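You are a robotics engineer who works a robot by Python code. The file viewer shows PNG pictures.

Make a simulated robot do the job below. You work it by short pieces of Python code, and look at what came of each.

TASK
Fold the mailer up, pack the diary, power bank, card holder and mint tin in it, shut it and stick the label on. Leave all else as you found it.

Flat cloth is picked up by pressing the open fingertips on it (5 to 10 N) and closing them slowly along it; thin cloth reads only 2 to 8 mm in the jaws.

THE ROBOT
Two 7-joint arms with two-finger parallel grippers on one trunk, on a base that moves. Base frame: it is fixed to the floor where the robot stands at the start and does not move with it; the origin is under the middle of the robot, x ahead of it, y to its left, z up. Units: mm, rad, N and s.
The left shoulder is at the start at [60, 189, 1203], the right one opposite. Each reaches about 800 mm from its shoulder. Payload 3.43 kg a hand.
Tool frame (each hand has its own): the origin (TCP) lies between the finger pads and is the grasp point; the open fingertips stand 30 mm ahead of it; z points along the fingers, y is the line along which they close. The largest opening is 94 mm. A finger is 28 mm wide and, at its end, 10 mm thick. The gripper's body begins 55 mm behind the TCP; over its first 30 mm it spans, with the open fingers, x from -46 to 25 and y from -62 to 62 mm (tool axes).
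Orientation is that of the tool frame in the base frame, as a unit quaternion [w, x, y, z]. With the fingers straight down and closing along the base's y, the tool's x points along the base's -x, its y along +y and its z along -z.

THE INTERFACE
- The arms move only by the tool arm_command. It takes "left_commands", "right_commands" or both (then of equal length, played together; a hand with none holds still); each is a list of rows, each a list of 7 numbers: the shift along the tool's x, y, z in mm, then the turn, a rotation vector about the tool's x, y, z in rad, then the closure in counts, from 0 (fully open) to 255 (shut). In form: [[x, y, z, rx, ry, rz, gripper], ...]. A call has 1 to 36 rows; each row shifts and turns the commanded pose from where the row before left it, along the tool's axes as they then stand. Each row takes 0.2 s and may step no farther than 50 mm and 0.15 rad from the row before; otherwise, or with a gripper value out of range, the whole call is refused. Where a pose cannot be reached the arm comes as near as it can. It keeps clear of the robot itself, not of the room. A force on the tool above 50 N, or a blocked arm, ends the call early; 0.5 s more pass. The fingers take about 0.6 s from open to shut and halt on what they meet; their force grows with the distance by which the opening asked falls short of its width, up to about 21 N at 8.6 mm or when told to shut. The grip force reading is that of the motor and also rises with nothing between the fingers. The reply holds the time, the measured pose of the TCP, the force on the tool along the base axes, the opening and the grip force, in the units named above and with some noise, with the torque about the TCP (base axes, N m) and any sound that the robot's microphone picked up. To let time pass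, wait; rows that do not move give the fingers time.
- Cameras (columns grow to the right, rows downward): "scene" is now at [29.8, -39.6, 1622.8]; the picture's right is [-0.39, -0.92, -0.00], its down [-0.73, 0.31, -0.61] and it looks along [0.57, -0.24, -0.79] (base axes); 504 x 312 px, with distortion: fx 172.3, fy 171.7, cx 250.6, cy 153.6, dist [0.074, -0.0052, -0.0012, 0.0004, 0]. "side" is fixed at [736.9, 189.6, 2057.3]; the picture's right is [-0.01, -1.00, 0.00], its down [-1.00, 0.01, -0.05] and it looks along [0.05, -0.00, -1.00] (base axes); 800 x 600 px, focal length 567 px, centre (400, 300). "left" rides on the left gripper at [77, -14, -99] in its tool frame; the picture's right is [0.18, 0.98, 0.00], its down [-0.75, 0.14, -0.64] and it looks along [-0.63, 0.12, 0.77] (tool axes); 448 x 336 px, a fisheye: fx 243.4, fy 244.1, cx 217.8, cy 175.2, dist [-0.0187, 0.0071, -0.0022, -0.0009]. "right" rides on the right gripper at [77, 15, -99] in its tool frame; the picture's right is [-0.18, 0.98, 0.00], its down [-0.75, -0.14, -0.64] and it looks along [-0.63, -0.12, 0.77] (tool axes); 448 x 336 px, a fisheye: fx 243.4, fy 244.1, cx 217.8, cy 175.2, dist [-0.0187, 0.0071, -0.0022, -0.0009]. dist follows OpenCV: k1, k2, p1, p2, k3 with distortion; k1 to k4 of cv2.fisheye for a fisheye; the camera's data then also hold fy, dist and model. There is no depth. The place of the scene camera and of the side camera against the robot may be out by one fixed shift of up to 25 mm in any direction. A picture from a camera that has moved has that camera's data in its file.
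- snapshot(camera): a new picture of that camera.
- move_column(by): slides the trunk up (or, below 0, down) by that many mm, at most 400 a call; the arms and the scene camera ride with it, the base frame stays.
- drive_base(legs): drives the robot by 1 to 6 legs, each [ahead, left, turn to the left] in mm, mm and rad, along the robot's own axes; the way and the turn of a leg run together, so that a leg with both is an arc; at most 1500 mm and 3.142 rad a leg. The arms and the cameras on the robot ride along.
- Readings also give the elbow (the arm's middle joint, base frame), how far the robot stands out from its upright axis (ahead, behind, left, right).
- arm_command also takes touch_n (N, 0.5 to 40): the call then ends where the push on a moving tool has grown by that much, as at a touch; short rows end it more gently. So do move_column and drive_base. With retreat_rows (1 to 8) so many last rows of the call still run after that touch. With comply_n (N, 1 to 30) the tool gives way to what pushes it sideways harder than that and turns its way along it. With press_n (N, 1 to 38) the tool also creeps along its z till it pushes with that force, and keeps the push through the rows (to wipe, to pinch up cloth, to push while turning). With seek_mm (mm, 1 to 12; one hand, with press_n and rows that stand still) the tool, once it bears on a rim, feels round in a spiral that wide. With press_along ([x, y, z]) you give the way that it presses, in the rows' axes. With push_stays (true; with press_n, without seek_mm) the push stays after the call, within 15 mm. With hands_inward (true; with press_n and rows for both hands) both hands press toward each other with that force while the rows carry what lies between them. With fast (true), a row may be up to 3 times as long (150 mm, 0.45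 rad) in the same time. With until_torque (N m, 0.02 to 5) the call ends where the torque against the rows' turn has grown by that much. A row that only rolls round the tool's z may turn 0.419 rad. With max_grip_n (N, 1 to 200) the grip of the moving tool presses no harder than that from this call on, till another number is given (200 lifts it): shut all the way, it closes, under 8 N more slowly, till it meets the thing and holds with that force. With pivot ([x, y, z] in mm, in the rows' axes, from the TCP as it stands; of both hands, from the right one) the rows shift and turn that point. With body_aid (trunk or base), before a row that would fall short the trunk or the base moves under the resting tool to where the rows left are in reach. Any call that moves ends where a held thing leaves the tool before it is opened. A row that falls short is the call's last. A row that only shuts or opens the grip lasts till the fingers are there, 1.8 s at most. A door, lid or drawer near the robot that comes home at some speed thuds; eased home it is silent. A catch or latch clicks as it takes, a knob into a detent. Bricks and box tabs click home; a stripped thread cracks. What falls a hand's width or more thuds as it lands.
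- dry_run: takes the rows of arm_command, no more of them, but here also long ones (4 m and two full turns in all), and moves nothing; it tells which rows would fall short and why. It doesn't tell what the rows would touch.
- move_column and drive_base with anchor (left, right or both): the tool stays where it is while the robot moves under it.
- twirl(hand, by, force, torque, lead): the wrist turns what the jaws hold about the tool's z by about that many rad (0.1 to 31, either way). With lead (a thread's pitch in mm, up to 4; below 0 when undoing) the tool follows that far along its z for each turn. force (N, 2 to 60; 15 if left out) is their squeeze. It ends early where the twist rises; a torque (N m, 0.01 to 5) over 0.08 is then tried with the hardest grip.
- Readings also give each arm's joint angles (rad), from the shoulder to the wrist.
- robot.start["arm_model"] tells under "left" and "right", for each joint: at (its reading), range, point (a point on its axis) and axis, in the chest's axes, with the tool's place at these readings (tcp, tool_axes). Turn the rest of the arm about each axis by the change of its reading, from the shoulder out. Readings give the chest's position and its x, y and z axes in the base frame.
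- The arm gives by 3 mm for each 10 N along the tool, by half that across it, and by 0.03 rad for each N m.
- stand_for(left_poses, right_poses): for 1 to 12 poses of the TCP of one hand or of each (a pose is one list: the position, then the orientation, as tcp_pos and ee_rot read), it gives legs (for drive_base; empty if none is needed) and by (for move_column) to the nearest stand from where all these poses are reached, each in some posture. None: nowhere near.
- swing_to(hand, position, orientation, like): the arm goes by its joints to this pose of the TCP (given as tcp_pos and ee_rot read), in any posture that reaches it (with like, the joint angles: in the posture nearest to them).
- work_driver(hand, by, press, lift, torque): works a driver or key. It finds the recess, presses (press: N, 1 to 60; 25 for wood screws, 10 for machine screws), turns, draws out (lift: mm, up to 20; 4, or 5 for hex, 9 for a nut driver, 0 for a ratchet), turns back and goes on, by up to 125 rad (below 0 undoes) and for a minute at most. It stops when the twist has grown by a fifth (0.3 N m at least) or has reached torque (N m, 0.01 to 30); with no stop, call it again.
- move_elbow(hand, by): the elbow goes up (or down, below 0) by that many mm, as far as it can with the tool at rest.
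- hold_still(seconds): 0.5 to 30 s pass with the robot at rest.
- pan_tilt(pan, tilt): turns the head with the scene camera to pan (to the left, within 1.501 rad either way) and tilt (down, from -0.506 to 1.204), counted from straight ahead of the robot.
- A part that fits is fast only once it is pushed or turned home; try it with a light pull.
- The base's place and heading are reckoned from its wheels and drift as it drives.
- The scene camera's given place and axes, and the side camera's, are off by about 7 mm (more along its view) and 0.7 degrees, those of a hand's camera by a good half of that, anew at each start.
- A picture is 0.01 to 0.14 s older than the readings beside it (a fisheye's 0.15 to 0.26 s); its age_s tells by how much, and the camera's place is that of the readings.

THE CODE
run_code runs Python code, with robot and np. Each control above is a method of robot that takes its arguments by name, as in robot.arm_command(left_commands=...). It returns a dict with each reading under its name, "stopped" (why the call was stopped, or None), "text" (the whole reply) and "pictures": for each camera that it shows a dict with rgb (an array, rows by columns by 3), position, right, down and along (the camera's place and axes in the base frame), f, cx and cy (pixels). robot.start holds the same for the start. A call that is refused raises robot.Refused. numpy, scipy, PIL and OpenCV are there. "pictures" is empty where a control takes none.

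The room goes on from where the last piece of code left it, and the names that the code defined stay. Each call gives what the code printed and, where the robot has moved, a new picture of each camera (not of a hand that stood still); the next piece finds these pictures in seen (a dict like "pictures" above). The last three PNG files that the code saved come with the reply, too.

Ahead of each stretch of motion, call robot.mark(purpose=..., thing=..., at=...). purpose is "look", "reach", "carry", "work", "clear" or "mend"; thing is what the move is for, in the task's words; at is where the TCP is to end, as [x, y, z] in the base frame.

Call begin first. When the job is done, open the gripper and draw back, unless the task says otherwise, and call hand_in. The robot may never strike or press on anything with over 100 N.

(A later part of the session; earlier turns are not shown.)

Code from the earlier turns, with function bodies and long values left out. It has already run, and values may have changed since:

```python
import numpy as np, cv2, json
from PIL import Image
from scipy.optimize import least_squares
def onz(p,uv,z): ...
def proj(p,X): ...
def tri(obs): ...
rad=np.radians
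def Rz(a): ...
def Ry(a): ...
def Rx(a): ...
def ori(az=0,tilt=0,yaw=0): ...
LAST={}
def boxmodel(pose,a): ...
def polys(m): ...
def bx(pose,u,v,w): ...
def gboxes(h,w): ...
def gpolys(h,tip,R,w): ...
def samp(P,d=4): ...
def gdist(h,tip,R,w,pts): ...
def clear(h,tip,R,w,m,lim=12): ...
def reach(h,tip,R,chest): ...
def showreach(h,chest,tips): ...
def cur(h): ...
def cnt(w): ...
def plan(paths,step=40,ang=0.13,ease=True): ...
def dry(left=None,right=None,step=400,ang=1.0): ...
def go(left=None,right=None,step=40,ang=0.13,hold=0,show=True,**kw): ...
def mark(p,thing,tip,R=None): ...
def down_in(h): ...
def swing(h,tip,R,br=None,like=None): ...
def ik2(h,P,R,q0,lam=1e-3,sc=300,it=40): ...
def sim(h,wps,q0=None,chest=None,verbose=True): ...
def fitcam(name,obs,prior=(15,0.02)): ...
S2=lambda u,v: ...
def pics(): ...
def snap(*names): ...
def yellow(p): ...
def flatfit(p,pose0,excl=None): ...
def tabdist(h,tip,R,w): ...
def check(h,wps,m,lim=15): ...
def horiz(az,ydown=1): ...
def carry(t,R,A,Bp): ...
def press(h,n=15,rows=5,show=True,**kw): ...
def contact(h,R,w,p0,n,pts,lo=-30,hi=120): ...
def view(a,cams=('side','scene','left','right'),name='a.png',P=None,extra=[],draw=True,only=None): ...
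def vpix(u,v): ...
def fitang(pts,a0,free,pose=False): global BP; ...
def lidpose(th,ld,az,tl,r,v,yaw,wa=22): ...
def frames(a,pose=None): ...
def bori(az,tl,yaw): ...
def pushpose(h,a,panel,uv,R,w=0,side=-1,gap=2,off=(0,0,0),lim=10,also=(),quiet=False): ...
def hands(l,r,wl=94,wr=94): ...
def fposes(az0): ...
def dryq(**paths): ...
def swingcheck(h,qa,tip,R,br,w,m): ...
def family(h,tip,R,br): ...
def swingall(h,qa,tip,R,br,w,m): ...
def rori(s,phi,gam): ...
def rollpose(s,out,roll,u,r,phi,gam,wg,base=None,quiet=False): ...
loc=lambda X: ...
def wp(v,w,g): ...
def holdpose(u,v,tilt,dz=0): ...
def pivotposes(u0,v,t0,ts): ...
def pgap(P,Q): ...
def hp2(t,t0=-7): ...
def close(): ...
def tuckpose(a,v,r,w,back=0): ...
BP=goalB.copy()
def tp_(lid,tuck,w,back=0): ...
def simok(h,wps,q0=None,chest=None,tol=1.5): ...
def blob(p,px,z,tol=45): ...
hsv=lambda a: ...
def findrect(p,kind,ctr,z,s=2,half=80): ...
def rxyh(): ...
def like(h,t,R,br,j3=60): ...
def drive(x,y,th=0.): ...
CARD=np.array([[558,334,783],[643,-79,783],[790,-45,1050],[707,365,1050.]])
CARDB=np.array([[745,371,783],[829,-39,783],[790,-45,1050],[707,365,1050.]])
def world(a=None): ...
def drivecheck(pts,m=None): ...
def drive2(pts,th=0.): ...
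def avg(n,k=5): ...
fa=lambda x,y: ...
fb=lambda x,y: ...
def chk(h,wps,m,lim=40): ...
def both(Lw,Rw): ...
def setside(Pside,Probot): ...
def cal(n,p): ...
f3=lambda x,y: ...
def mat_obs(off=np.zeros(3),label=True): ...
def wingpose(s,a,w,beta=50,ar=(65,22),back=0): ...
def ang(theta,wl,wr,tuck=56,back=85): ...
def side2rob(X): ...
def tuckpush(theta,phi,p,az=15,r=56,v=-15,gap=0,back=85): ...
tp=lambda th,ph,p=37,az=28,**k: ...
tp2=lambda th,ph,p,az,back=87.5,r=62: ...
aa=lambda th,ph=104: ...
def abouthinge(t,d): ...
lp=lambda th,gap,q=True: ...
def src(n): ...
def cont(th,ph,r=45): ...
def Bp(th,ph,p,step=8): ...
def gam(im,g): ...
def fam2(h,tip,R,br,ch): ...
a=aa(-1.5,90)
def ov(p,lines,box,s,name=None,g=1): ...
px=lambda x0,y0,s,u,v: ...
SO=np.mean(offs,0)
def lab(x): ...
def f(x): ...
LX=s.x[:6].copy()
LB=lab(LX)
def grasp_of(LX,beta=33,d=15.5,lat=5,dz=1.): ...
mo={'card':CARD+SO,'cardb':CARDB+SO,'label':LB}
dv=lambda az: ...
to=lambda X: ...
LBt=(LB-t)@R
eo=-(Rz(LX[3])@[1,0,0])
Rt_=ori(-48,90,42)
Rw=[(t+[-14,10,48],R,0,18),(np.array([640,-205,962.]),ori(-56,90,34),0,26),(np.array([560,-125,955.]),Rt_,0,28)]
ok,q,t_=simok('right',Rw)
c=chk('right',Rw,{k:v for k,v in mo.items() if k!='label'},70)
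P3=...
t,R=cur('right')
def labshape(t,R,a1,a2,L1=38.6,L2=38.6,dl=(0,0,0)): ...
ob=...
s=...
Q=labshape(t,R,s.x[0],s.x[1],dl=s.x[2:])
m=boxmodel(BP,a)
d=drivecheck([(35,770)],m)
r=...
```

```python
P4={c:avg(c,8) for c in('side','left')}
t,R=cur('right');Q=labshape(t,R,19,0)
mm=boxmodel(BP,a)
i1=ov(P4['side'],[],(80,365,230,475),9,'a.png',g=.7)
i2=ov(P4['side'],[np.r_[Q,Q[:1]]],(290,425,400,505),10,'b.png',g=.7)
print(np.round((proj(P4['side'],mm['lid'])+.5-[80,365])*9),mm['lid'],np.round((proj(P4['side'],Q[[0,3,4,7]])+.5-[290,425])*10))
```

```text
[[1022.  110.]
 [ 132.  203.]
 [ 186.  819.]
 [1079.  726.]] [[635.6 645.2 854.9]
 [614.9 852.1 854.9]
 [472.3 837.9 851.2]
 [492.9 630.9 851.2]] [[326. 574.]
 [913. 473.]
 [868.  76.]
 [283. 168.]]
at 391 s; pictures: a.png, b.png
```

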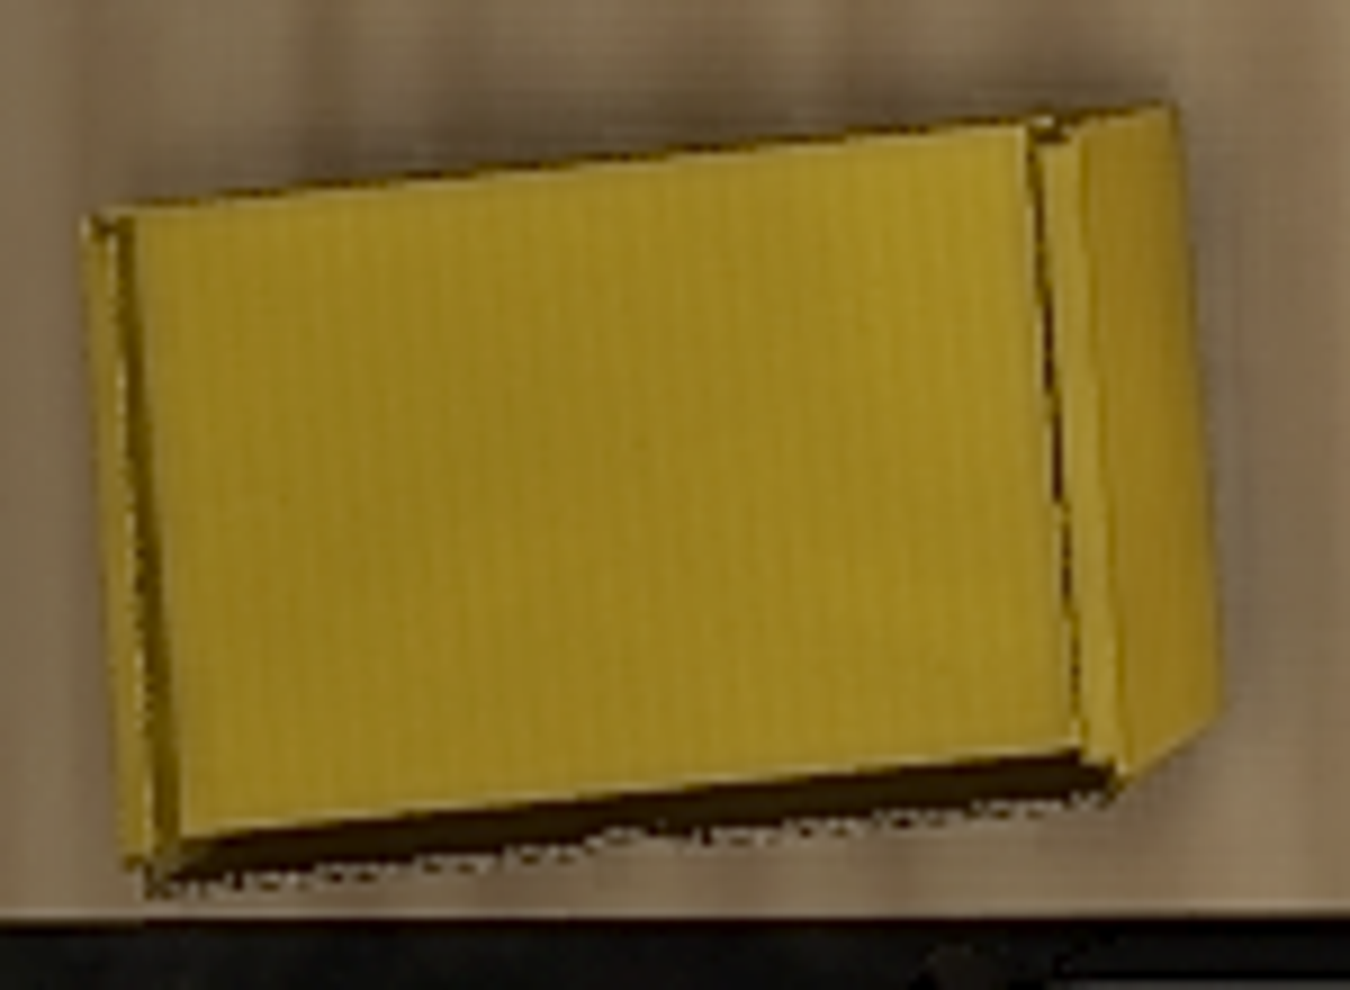

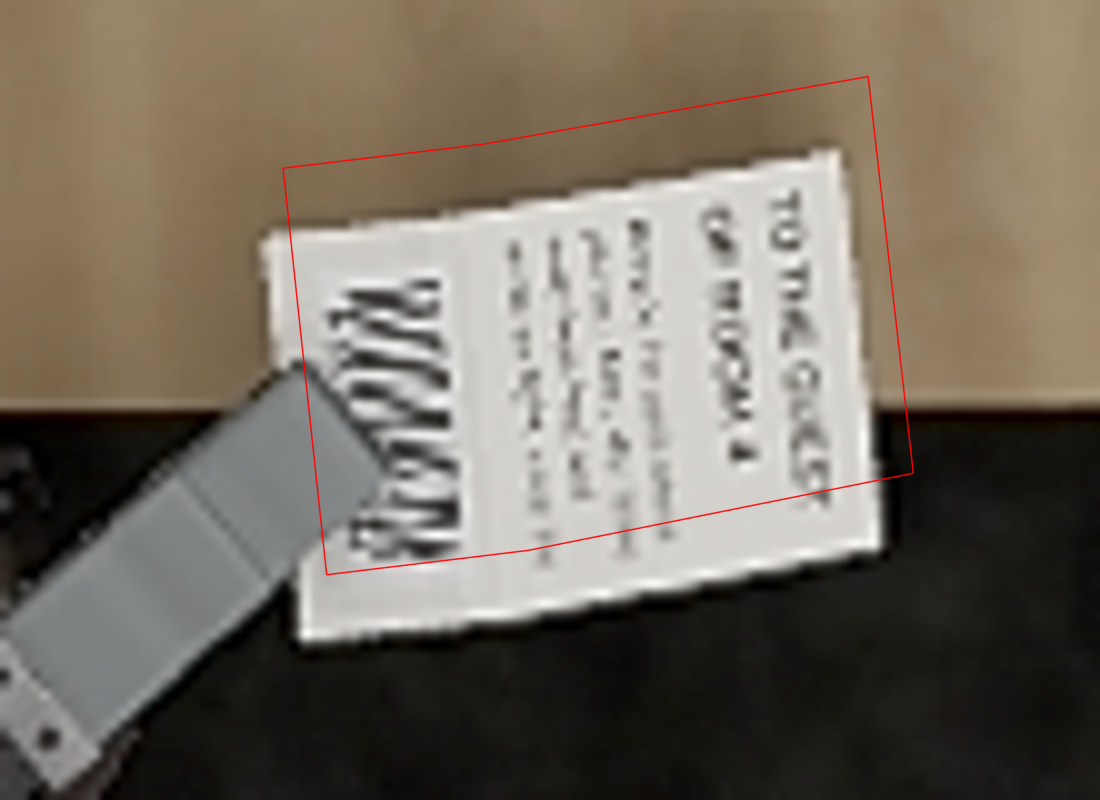

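```python
ps=P4['side']
LC=np.array([onz(ps,np.array([px(80,365,9,u,v)]),z)[0] for u,v,z in[(1027,125,856.5),(133,212,856.5),(182,836,852.5),(1078,748,852.5)]])
ev=(LC[1]-LC[0]+LC[2]-LC[3])/2;yawS=np.degrees(np.arctan2(ev[1],ev[0]))-90;LCc=LC.mean(0);print(LC,LCc,yawS,np.linalg.norm(ev),np.linalg.norm(LC[0]-LC[3]),loc(LCc))
LP=np.r_[LCc[:2]+[5,-3],783,yawS+1.0]   # frame at the middle of the lid, robot's axes
lx=lambda u,v,w:bx(LP,u,v,w)
eT=LBt[1]-LBt[0];eT/=np.linalg.norm(eT);cT=(LBt[0]+LBt[3])/2;beta=np.degrees(np.arctan2(eT[0],eT[2]));print(beta,cT)
def place(w,du=0,dv_=0,pitch=0):
    az=LP[3]+beta;R=Rz(LP[3])@Ry(pitch)@Rz(-LP[3])@ori(az,90,az+90)
    return lx(-57.9+du,-20+dv_,w)-R@cT,R
tH,RH=place(116,3,0,2)
Rw=[(np.array([492,470,955.]),ori(-32,90,58),0,34),(np.array([503,580,945.]),ori(2,90,92),0,34),(tH+[2,-35,18],ori(30,90,120),0,28),(tH,RH,0,16)]
RL=ori(-65+LP[3],22,-90+LP[3])
tLh=lx(46,8,125)
Lw=[(np.array([500,875,960.]),RL,0,30),(np.array([535,835,952.]),RL,0,30),(np.array([570,790,935.]),RL,0,30),(tLh,RL,0,20)]
okl,ql,t1=simok('left',Lw);okr,qr,t2=simok('right',Rw);print(t1,t2)
m=boxmodel(BP,a);m['card']=CARD+[12,-5,0];m['cardb']=CARDB+[12,-5,0]
cl=chk('left',Lw,m,60);cr=chk('right',Rw,m,60);g=both(Lw,Rw)
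_,ps_=plan({'left':Lw,'right':Rw},15,.06);S_c=samp(m['card'],6);S_b=np.concatenate([samp(m[k],5) for k in('lid','outR','front','back')])
dc=[];db=[];dl_=[]
for (t_,R_,_),(tl_,Rl_,_) in zip(ps_['right'],ps_['left']):
    Q=labshape(t_,R_,19,0);Qs=np.concatenate([np.linspace(Q[i],Q[(i+1)%8],6) for i in range(8)])
    dc.append(np.linalg.norm(Qs[:,None]-S_c[None],axis=2).min());db.append(np.linalg.norm(Qs[:,None]-S_b[None],axis=2).min());dl_.append(gdist('left',tl_,Rl_,0,Qs)[0])
print(min(dc),min(db),min(dl_));print(clear('right',*place(91,1,0,2),0,m,25))
if okl and okr and g>30 and min(cl,cr)>=6 and min(dc)>30 and min(db)>9 and min(dl_)>15:
    mark('carry','label',place(91,1,0,2)[0],RH)
    r=go(left=Lw,right=Rw,ang=.11,hold=3)
    P=view(a,draw=False)
```

```text
[[632.2 643.3 856.5]
 [612.9 851.  856.5]
 [468.7 838.1 852.5]
 [488.1 630.6 852.5]] [550.5 740.8 854.5] 5.3085443637228025 208.528934467744 144.77024146023552 [ 2.6 -0.4 71.5]
35.697304714309674 [ -5.2  -0.5 -13.9]
   [500, 875, 960] [-1, 21, 39, 95, -125, -23, 46] miss 0 margin 34 minj6 23
   [535, 835, 952] [-7, 30, 32, 90, -130, -23, 57] miss 0 margin 34 minj6 22
   [570, 790, 935] [-12, 41, 25, 82, -136, -23, 69] miss 0 margin 28 minj6 23
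   [600, 751, 908] [-16, 53, 18, 72, -143, -25, 80] miss 0 margin 21 minj6 23
    [492, 470, 955] [-5, 38, 81, 73, 37, -100, -83] miss 0 margin 14 minj6 96
   [503, 580, 945] [2, 40, 83, 74, -4, -106, -91] miss 0 margin 8 minj6 100
   [519, 682, 916] [4, 50, 77, 63, -34, -98, -95] miss 0 margin 9 minj6 98
   [517, 717, 898] [4, 55, 72, 58, -46, -92, -92] miss 0 margin 18 minj6 92

  left {'lid': (48, 'tip-', [600, 751, 908]), 'back': (52, 'tip+', [600, 751, 908])}
  right {'front': (11, 'body', [517, 717, 898]), 'earfR': (20, 'body', [518, 706, 904]), 'outR': (25, 'body', [518, 706, 904]), 'inR': (25, 'body', [518, 706, 904]), 'lid': (23, 'body', [517, 717, 898]), 'tuck': (23, 'body', [517, 717, 898]), 'wingR': (33, 'body', [517, 717, 898])}
  hands 71
87.73970604591054 15.026367469176765 23.26896657953984
['front/fin+ 5', 'lid/fin+ 7', 'tuck/fin+ 8', 'earfR/body 24']
t 395.6 stopped: None
left tip [599.9 753.  908.3] dir [0.2, -0.32, -0.93] F [-0.1, 0.0, 0.0] T [-0.05, 0.01, 0.01] w 0.0 gf 16.6 q [-17, 53, 17, 72, -142, -25, 79]
right tip [515.2 717.3 898.9] dir [0.74, 0.67, -0.02] F [0.4, -0.6, 0.7] T [0.03, -0.01, 0.01] w 0.4 gf 21.1 q [6, 54, 73, 59, -47, -93, -93]
  > left joints allow a turn about the tool's z of: [4.538, -1.571]
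  > right joints allow a turn about the tool's z of: [4.712, -1.396]
  > stops so far: 2, the hardest at 74 N
at 396 s; pictures: scene, right, left, side, a.png
```

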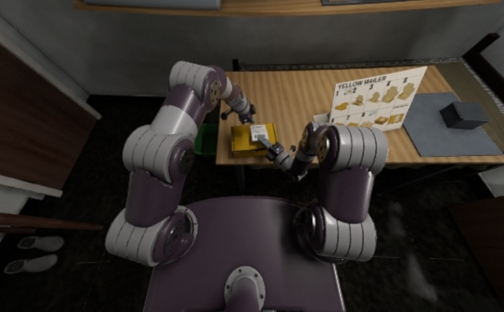

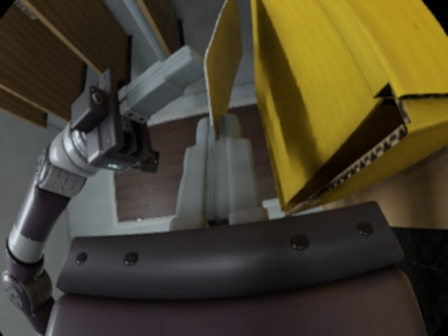

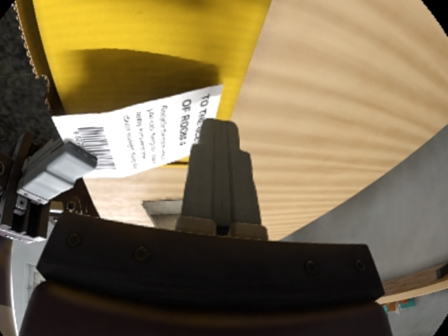

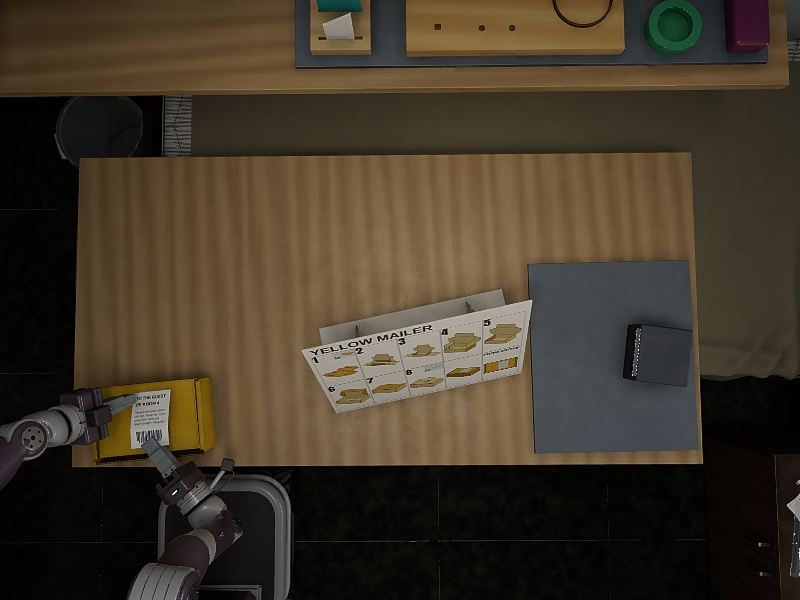

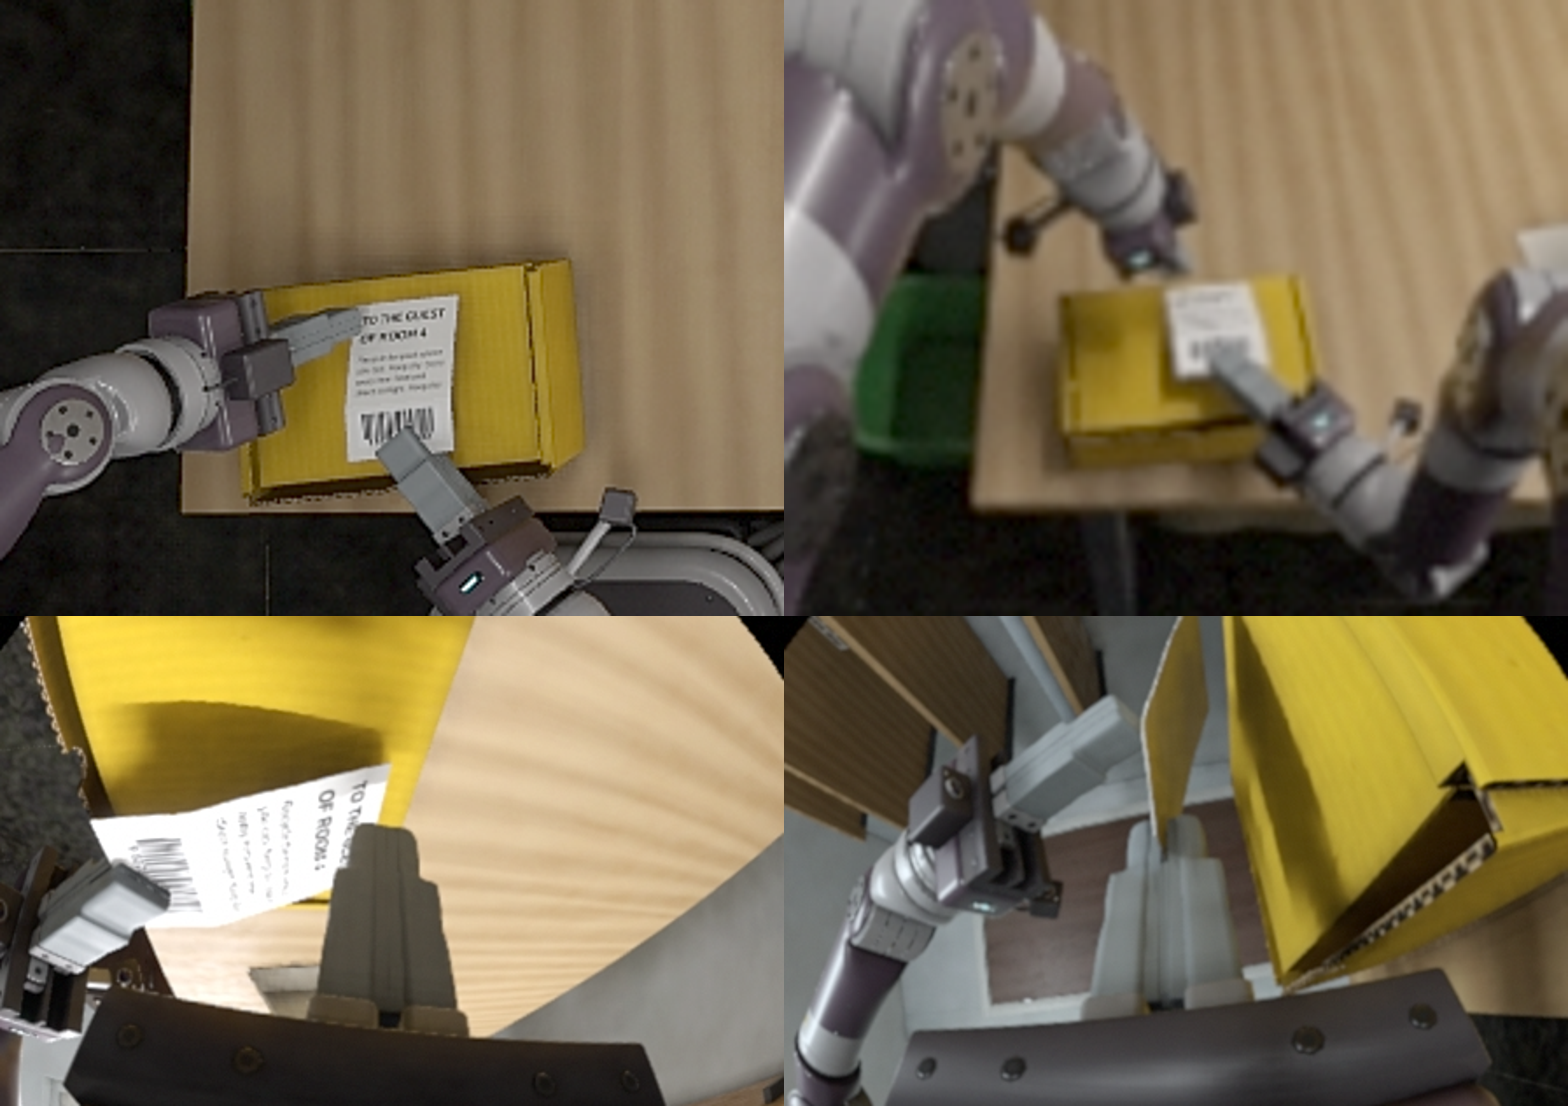

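```python
P5={c:avg(c,8) for c in('side','left','right')}
t,R=cur('right');Q=labshape(t,R,19,0);tl,Rl=cur('left')
i1=ov(P5['side'],[],(110,372,190,462),12,'a.png',g=.7)
print(Q[[0,3,4,7]],np.round((proj(P5['side'],Q[[0,3,4,7]])+.5-[110,372])*12))
print([np.round((proj(P5['side'],tl+Rl@[x,y,0])[0]+.5-[110,372])*12) for x in(-13,13) for y in(-8,8)])
```

```text
[[505.8 673.6 900. ]
 [615.8 686.2 871.1]
 [606.9 762.6 870.8]
 [497.  749.9 899.7]] [[722. 865.]
 [728. 187.]
 [285. 240.]
 [265. 920.]]
[array([306., 349.]), array([288., 256.]), array([185., 355.]), array([167., 263.])]
at 396 s; pictures: a.png
```

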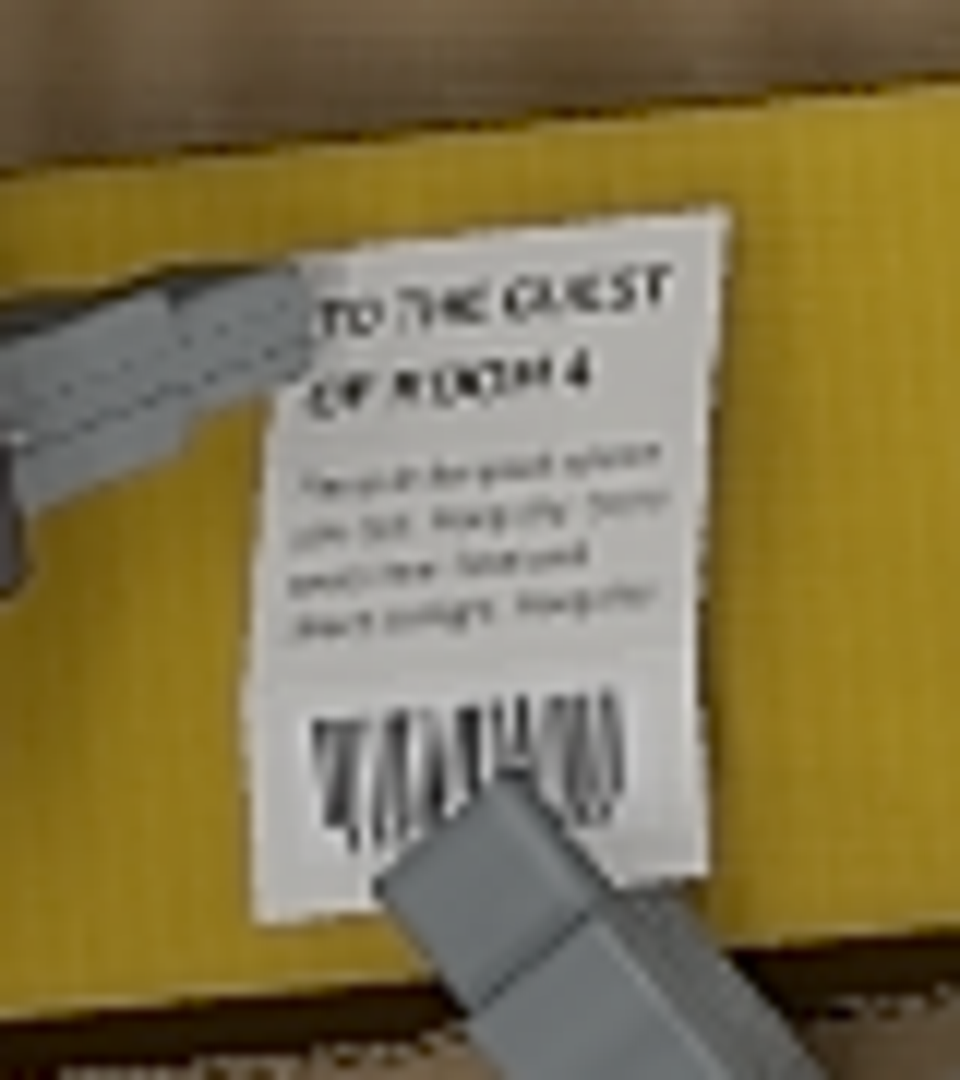

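```python
ps=P5['side'];sl=lambda X:(np.array(X)-np.r_[LCc[:2],783])@Rz(yawS)
Qo=np.array([onz(ps,np.array([px(110,372,12,u,v)]),z)[0] for u,v,z in[(710,872,900),(730,205,872),(255,925,899.7)]]);print(np.round(sl(Qo),1))
d=sl(Qo[2])-sl(Qo[0]);print('yaw near edge',np.degrees(np.arctan2(-d[0],d[1])))
rl=lambda X:np.round((np.array(X)-LP[:3])@Rz(LP[3]),1);print(rl(Q[[0,3,7]]),rl(t),rl(tl))
# left hand camera: the label's far-left corner and the lid's back edge
pl=P5['left'];X=[tri([(pl,np.array([[388/1.75-.5,(764-616)/1.75-.5]])),(P5['right'],np.array([px(130,0,5,577,265)-[4.8,-2]]))])];print(X,rl(X[0][0]))
print(rl(onz(pl,np.array([[476/1.75,0],[405/1.75,(820-616)/1.75]]),856.5)),rl(onz(pl,np.array([[58/1.75,0],[112/1.75,(800-616)/1.75]]),852.5)))
```

```text
[[-51.7 -60.7 117. ]
 [ 56.8 -60.8  89. ]
 [-53.1  15.8 116.7]]
yaw near edge 1.070950691118703
[[-56.4 -58.4 117. ]
 [ 54.3 -57.9  88.1]
 [-56.8  18.5 116.7]] [-42.3 -15.9 115.9] [ 45.8  10.2 125.3]
[(array([604. , 763.5, 868.7]), [2.7, 2.7])] [51.1 20.2 85.7]
[[ 67.6  86.1  73.5]
 [ 69.  -22.   73.5]] [[-79.8  82.3  69.5]
 [-77.9 -15.6  69.5]]
at 396 s; pictures: none, as the robot has not moved
```

```python
t,R=cur('right');so=np.array([-4.2,2.5,0])
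GPs=gpolys('right',t,R,0.4)
i1=ov(P5['side'],[],(130,425,240,515),9,g=.55);i2=ov(P5['side'],[GPs[0]-so,GPs[-1]-so],(130,425,240,515),9,g=.55)
Image.fromarray(np.hstack([i1,i2])).save('a.png')
ov(P5['right'],[],(0,0,448,336),3,'b.png',g=.6)
Pt=t-30*R[:,2]
for c in[(25,-62,-55),(25,-52,-55),(25,0,-55),(25,52,-55),(25,62,-55),(-25,-52,-55)]:
    X=Pt+R@np.array(c,float);print(c,np.round(sl(X-so),1),np.round((proj(P5['side'],X-so)[0]+.5-[130,425])*9),np.round(proj(P5['right'],X)[0]*3))
```

```text
(25, -62, -55) [-84.2 -94.2 179.4] [402. 376.] [140. 703.]
(25, -52, -55) [-84.6 -94.2 169.4] [421. 367.] [191. 702.]
(25, 0, -55) [-86.2 -94.1 117.4] [513. 319.] [611. 674.]
(25, 52, -55) [-87.8 -94.   65.5] [597. 276.] [1133.  590.]
(25, 62, -55) [-88.2 -94.   55.5] [612. 268.] [1207.  573.]
(-25, -52, -55) [-114.6  -54.3  170.4] [242. 530.] [375. 882.]
at 396 s; pictures: a.png, b.png
```

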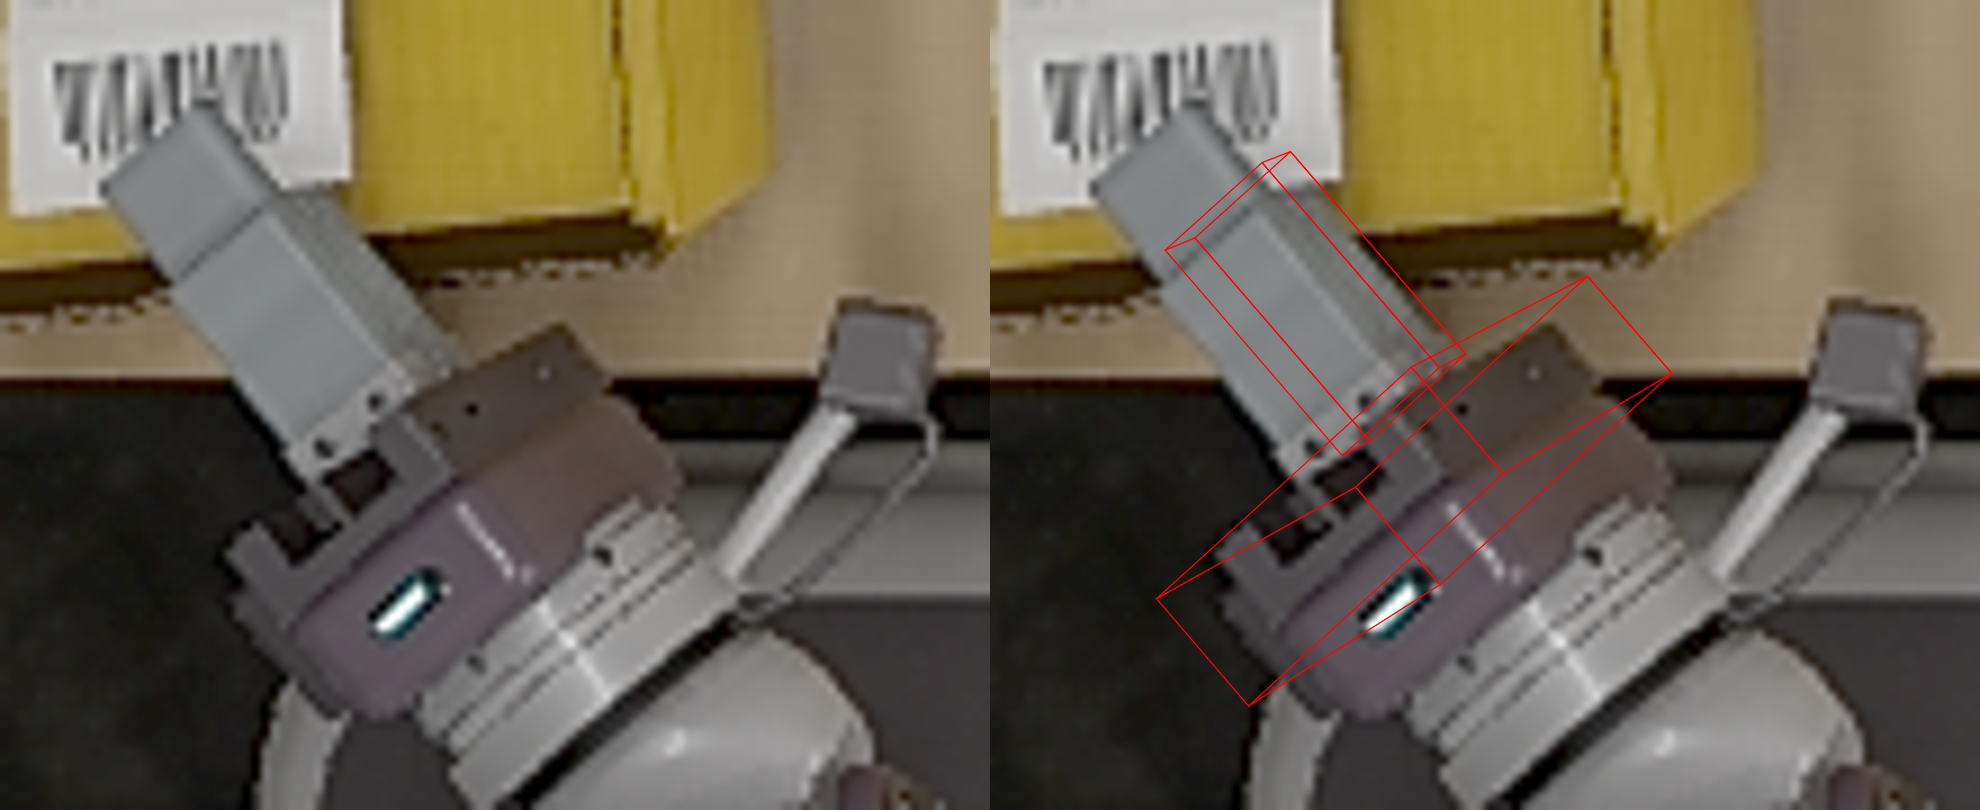

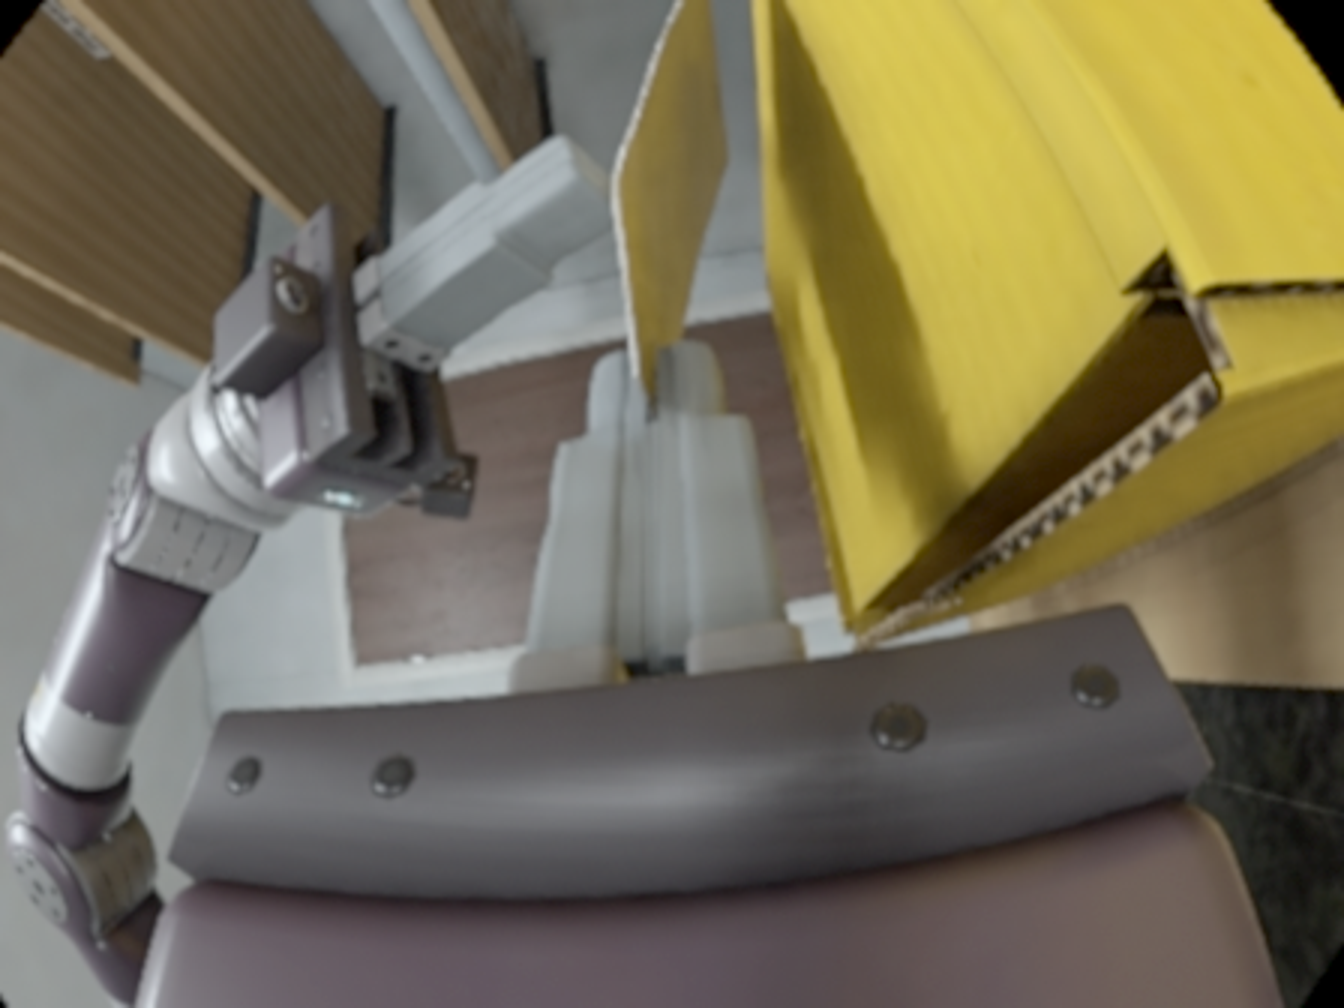

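```python
LQ=np.r_[lx(-4.2,2.5,0),LP[3]-0.6];qx=lambda u,v,w:bx(LQ,u,v,w);ql_=lambda X:np.round((np.array(X)-LQ[:3])@Rz(LQ[3]),1)
hT=cT+39*eT;surf=lambda u:71.3+0.033*u
def roll(g,al,step=10):
    az=LQ[3]+beta;R=Rz(LQ[3])@Ry(al)@Rz(-LQ[3])@ori(az,90,az+90)
    return (qx(57.9-76.8*np.cos(rad(g)),-20,surf(57.9)+76.8*np.sin(rad(g)))-R@hT,R,0,step)
Rw=[roll(24.5,3,7),roll(16,16,8),roll(8,28,7),roll(0,38,5)]
def lpress(u,v,h):
    "left fingertips' lowest edge h above the lid at (u,v)"
    cs=[np.array([x,y,0.]) for x in(-13,13) for y in(-8,8)];c=min(cs,key=lambda c:(RL@c)[2]);return qx(u,v,surf(u)+h)-RL@(c*[1,.5,1])+[0,0,(RL@(c*[1,.5,1]))[2]-(RL@c)[2]]
Lw=[(lpress(42,5,42),RL,0,10),(lpress(36,-6,34),RL,0,10),(lpress(30,-14,22),RL,0,10),(lpress(24,-20,9),RL,0,10)]
okl,ql,t1=simok('left',Lw);okr,qr,t2=simok('right',Rw);print(t1,t2)
BPq=np.r_[qx(-2.6,0.4,0),LQ[3]];m=boxmodel(BPq,dict(a,front=85))
cl=chk('left',Lw,m,30);cr=chk('right',Rw,m,30);g=both(Lw,Rw)
for w_ in Rw: print(ql_(w_[0]),clear('right',w_[0],w_[1],0,m,15))
if okl and okr and g>18 and cr>=1 and cl>=5:
    mark('carry','label',Rw[-1][0],Rw[-1][1])
    r=go(left=Lw,right=Rw,ang=.08,hold=3)
    print(ql_(cur('right')[0]),ql_(cur('left')[0]))
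    P=view(a,draw=False)
```

```text
[597, 737, 903] [-18, 54, 17, 72, -142, -24, 81] miss 0 margin 22 minj6 24
   [592, 726, 895] [-19, 55, 18, 72, -142, -23, 81] miss 0 margin 22 minj6 23
   [587, 717, 883] [-20, 56, 18, 71, -140, -21, 81] miss 0 margin 23 minj6 21
   [582, 711, 870] [-21, 58, 19, 70, -138, -20, 80] miss 0 margin 25 minj6 20
    [516, 720, 889] [3, 57, 71, 58, -45, -92, -92] miss 0 margin 23 minj6 92
   [513, 720, 884] [3, 48, 71, 67, -45, -81, -84] miss 0 margin 23 minj6 81
   [513, 720, 878] [3, 42, 68, 73, -47, -70, -75] miss 0 margin 24 minj6 70
   [514, 720, 871] [2, 40, 64, 76, -50, -60, -66] miss 0 margin 28 minj6 60

  left {'lid': (10, 'tip-', [582, 711, 870])}
  right {'front': (10, 'body', [516, 720, 889]), 'lid': (6, 'tip+', [514, 720, 871]), 'tuck': (19, 'fin+', [514, 720, 871]), 'earfR': (25, 'body', [516, 719, 894]), 'inR': (29, 'body', [516, 719, 894]), 'outR': (29, 'cam', [516, 720, 889])}
  hands 28
[-36.6 -16.1 105.9] ['front/body 10']
[-39.8 -16.1 100.8] []
[-40.1 -16.1  95.1] ['lid/tip+ 13']
[-38.6 -16.1  88.1] ['lid/tip+ 6']
t 399.1 stopped: None
left tip [581.9 710.7 870.5] dir [0.19, -0.32, -0.93] F [-0.3, -0.5, 1.0] T [0.0, -0.01, 0.01] w 0.0 gf 17.2 q [-23, 58, 18, 70, -139, -20, 81]
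right tip [516.  719.9 869.6] dir [0.58, 0.64, -0.5] F [-0.9, -0.3, 1.9] T [0.0, -0.04, -0.12] w 0.4 gf 20.9 q [3, 39, 64, 77, -49, -60, -67]
  > left joints allow a turn about the tool's z of: [4.712, -1.571]
  > right joints allow a turn about the tool's z of: [4.189, -2.094]
  > stops so far: 2, the hardest at 74 N
[-36.9 -16.3  86.6] [ 27.8 -32.   87.5]
at 399 s; pictures: scene, right, left, side, a.png
```

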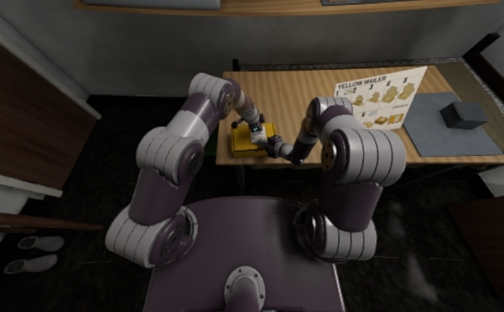

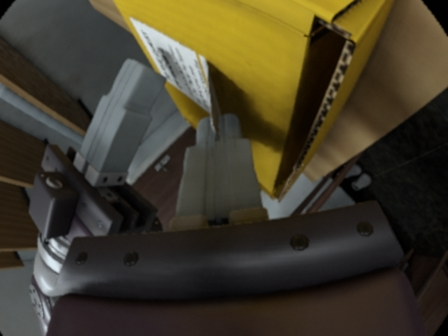

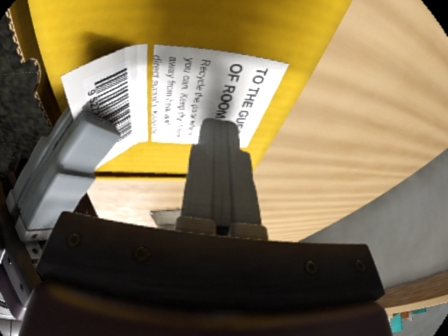

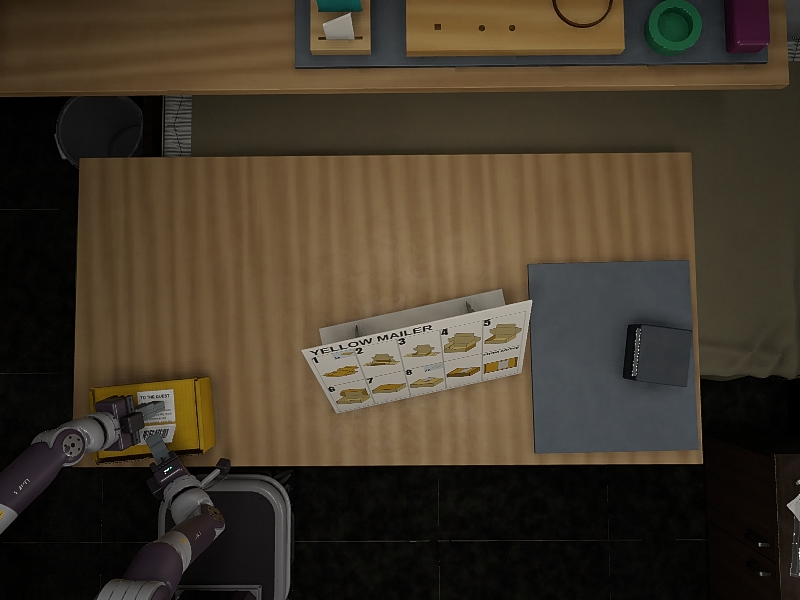

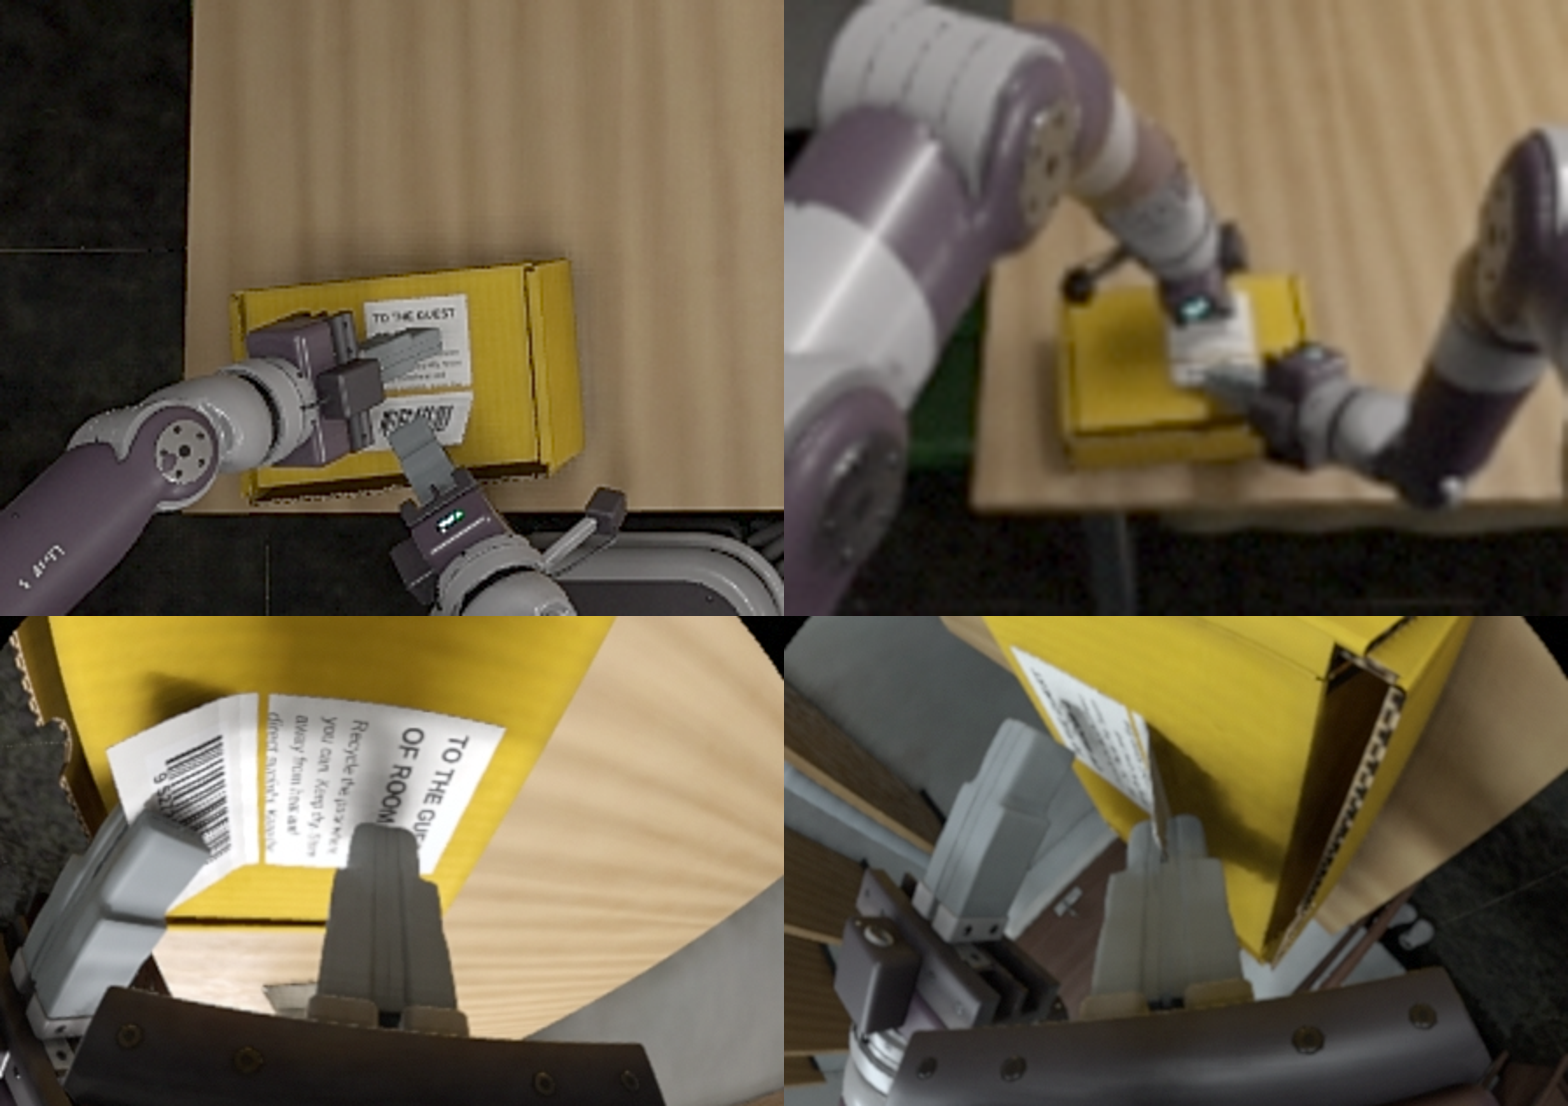

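```python
P6={c:avg(c,8) for c in('side','left','right')}
ov(P6['side'],[],(110,372,190,462),12,'a.png',g=.7)
i1=ov(P6['left'],[],(50,25,300,185),5,g=1);i2=ov(P6['right'],[],(120,5,280,165),5,g=.7);Image.fromarray(np.hstack([i1[:800],i2[:800]])).save('b.png')
print(LAST['right_mean force'])
```

```text
[-0.45, -0.38, 0.25]
at 399 s; pictures: a.png
```

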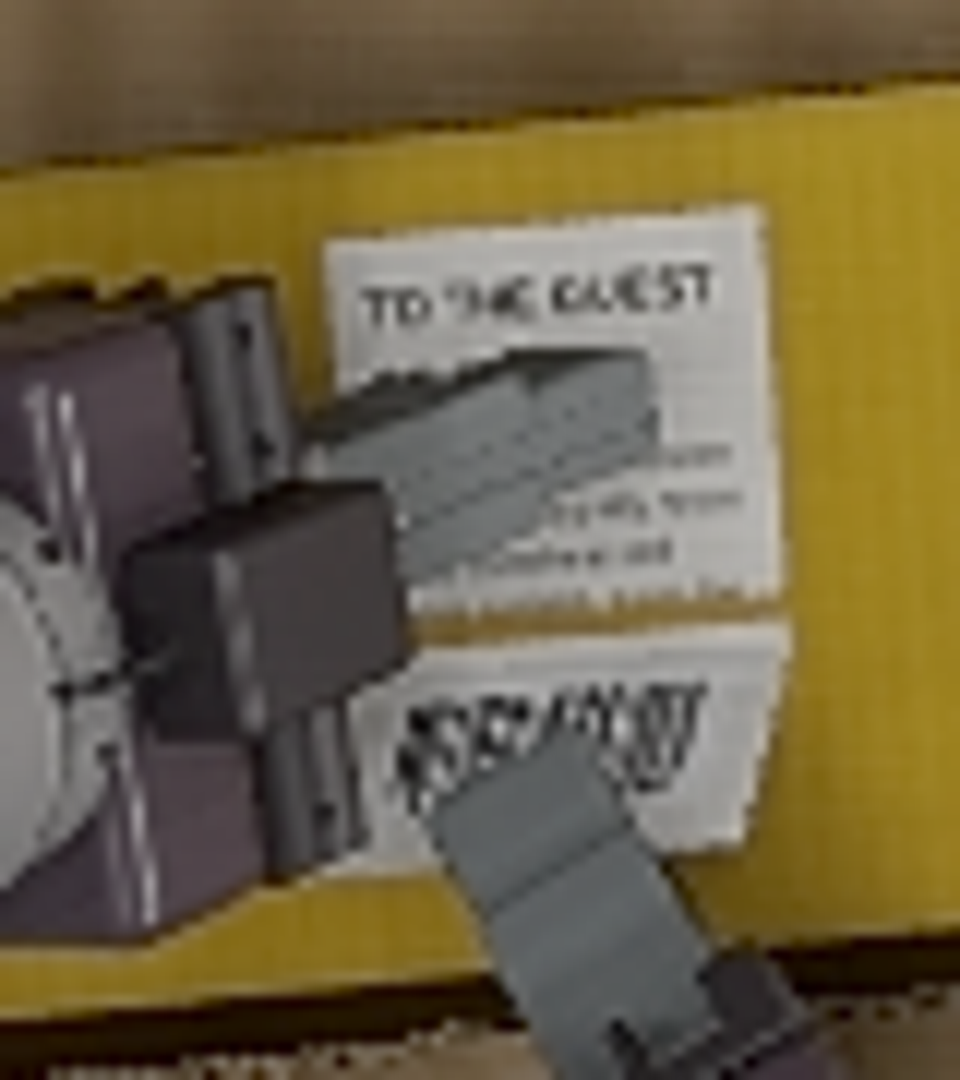

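```python
ps=P6['side']
Qo=np.array([onz(ps,np.array([px(110,372,12,u,v)]),z)[0] for u,v,z in[(323,242,856),(765,202,856),(790,612,853.7),(745,848,876)]]);print(np.round(sl(Qo),1))
i1=ov(P6['left'],[],(50,25,300,185),5,g=1);i2=ov(P6['right'],[],(120,5,280,165),5,g=.7);Image.fromarray(np.hstack([i1[:800],i2[:800]])).save('c.png')
```

```text
[[ 56.3  16.9  73. ]
 [ 55.8 -60.4  73. ]
 [-15.6 -58.5  70.7]
 [-51.9 -56.9  93. ]]
at 399 s; pictures: none, as the robot has not moved
```

```python
i1=ov(P6['left'],[],(50,25,300,185),4,g=1);i2=ov(P6['right'],[],(120,5,280,165),4,g=.7);Image.fromarray(np.hstack([i1[:640],i2[:640]])).save('a.png')
```

```text
at 399 s; pictures: a.png
```

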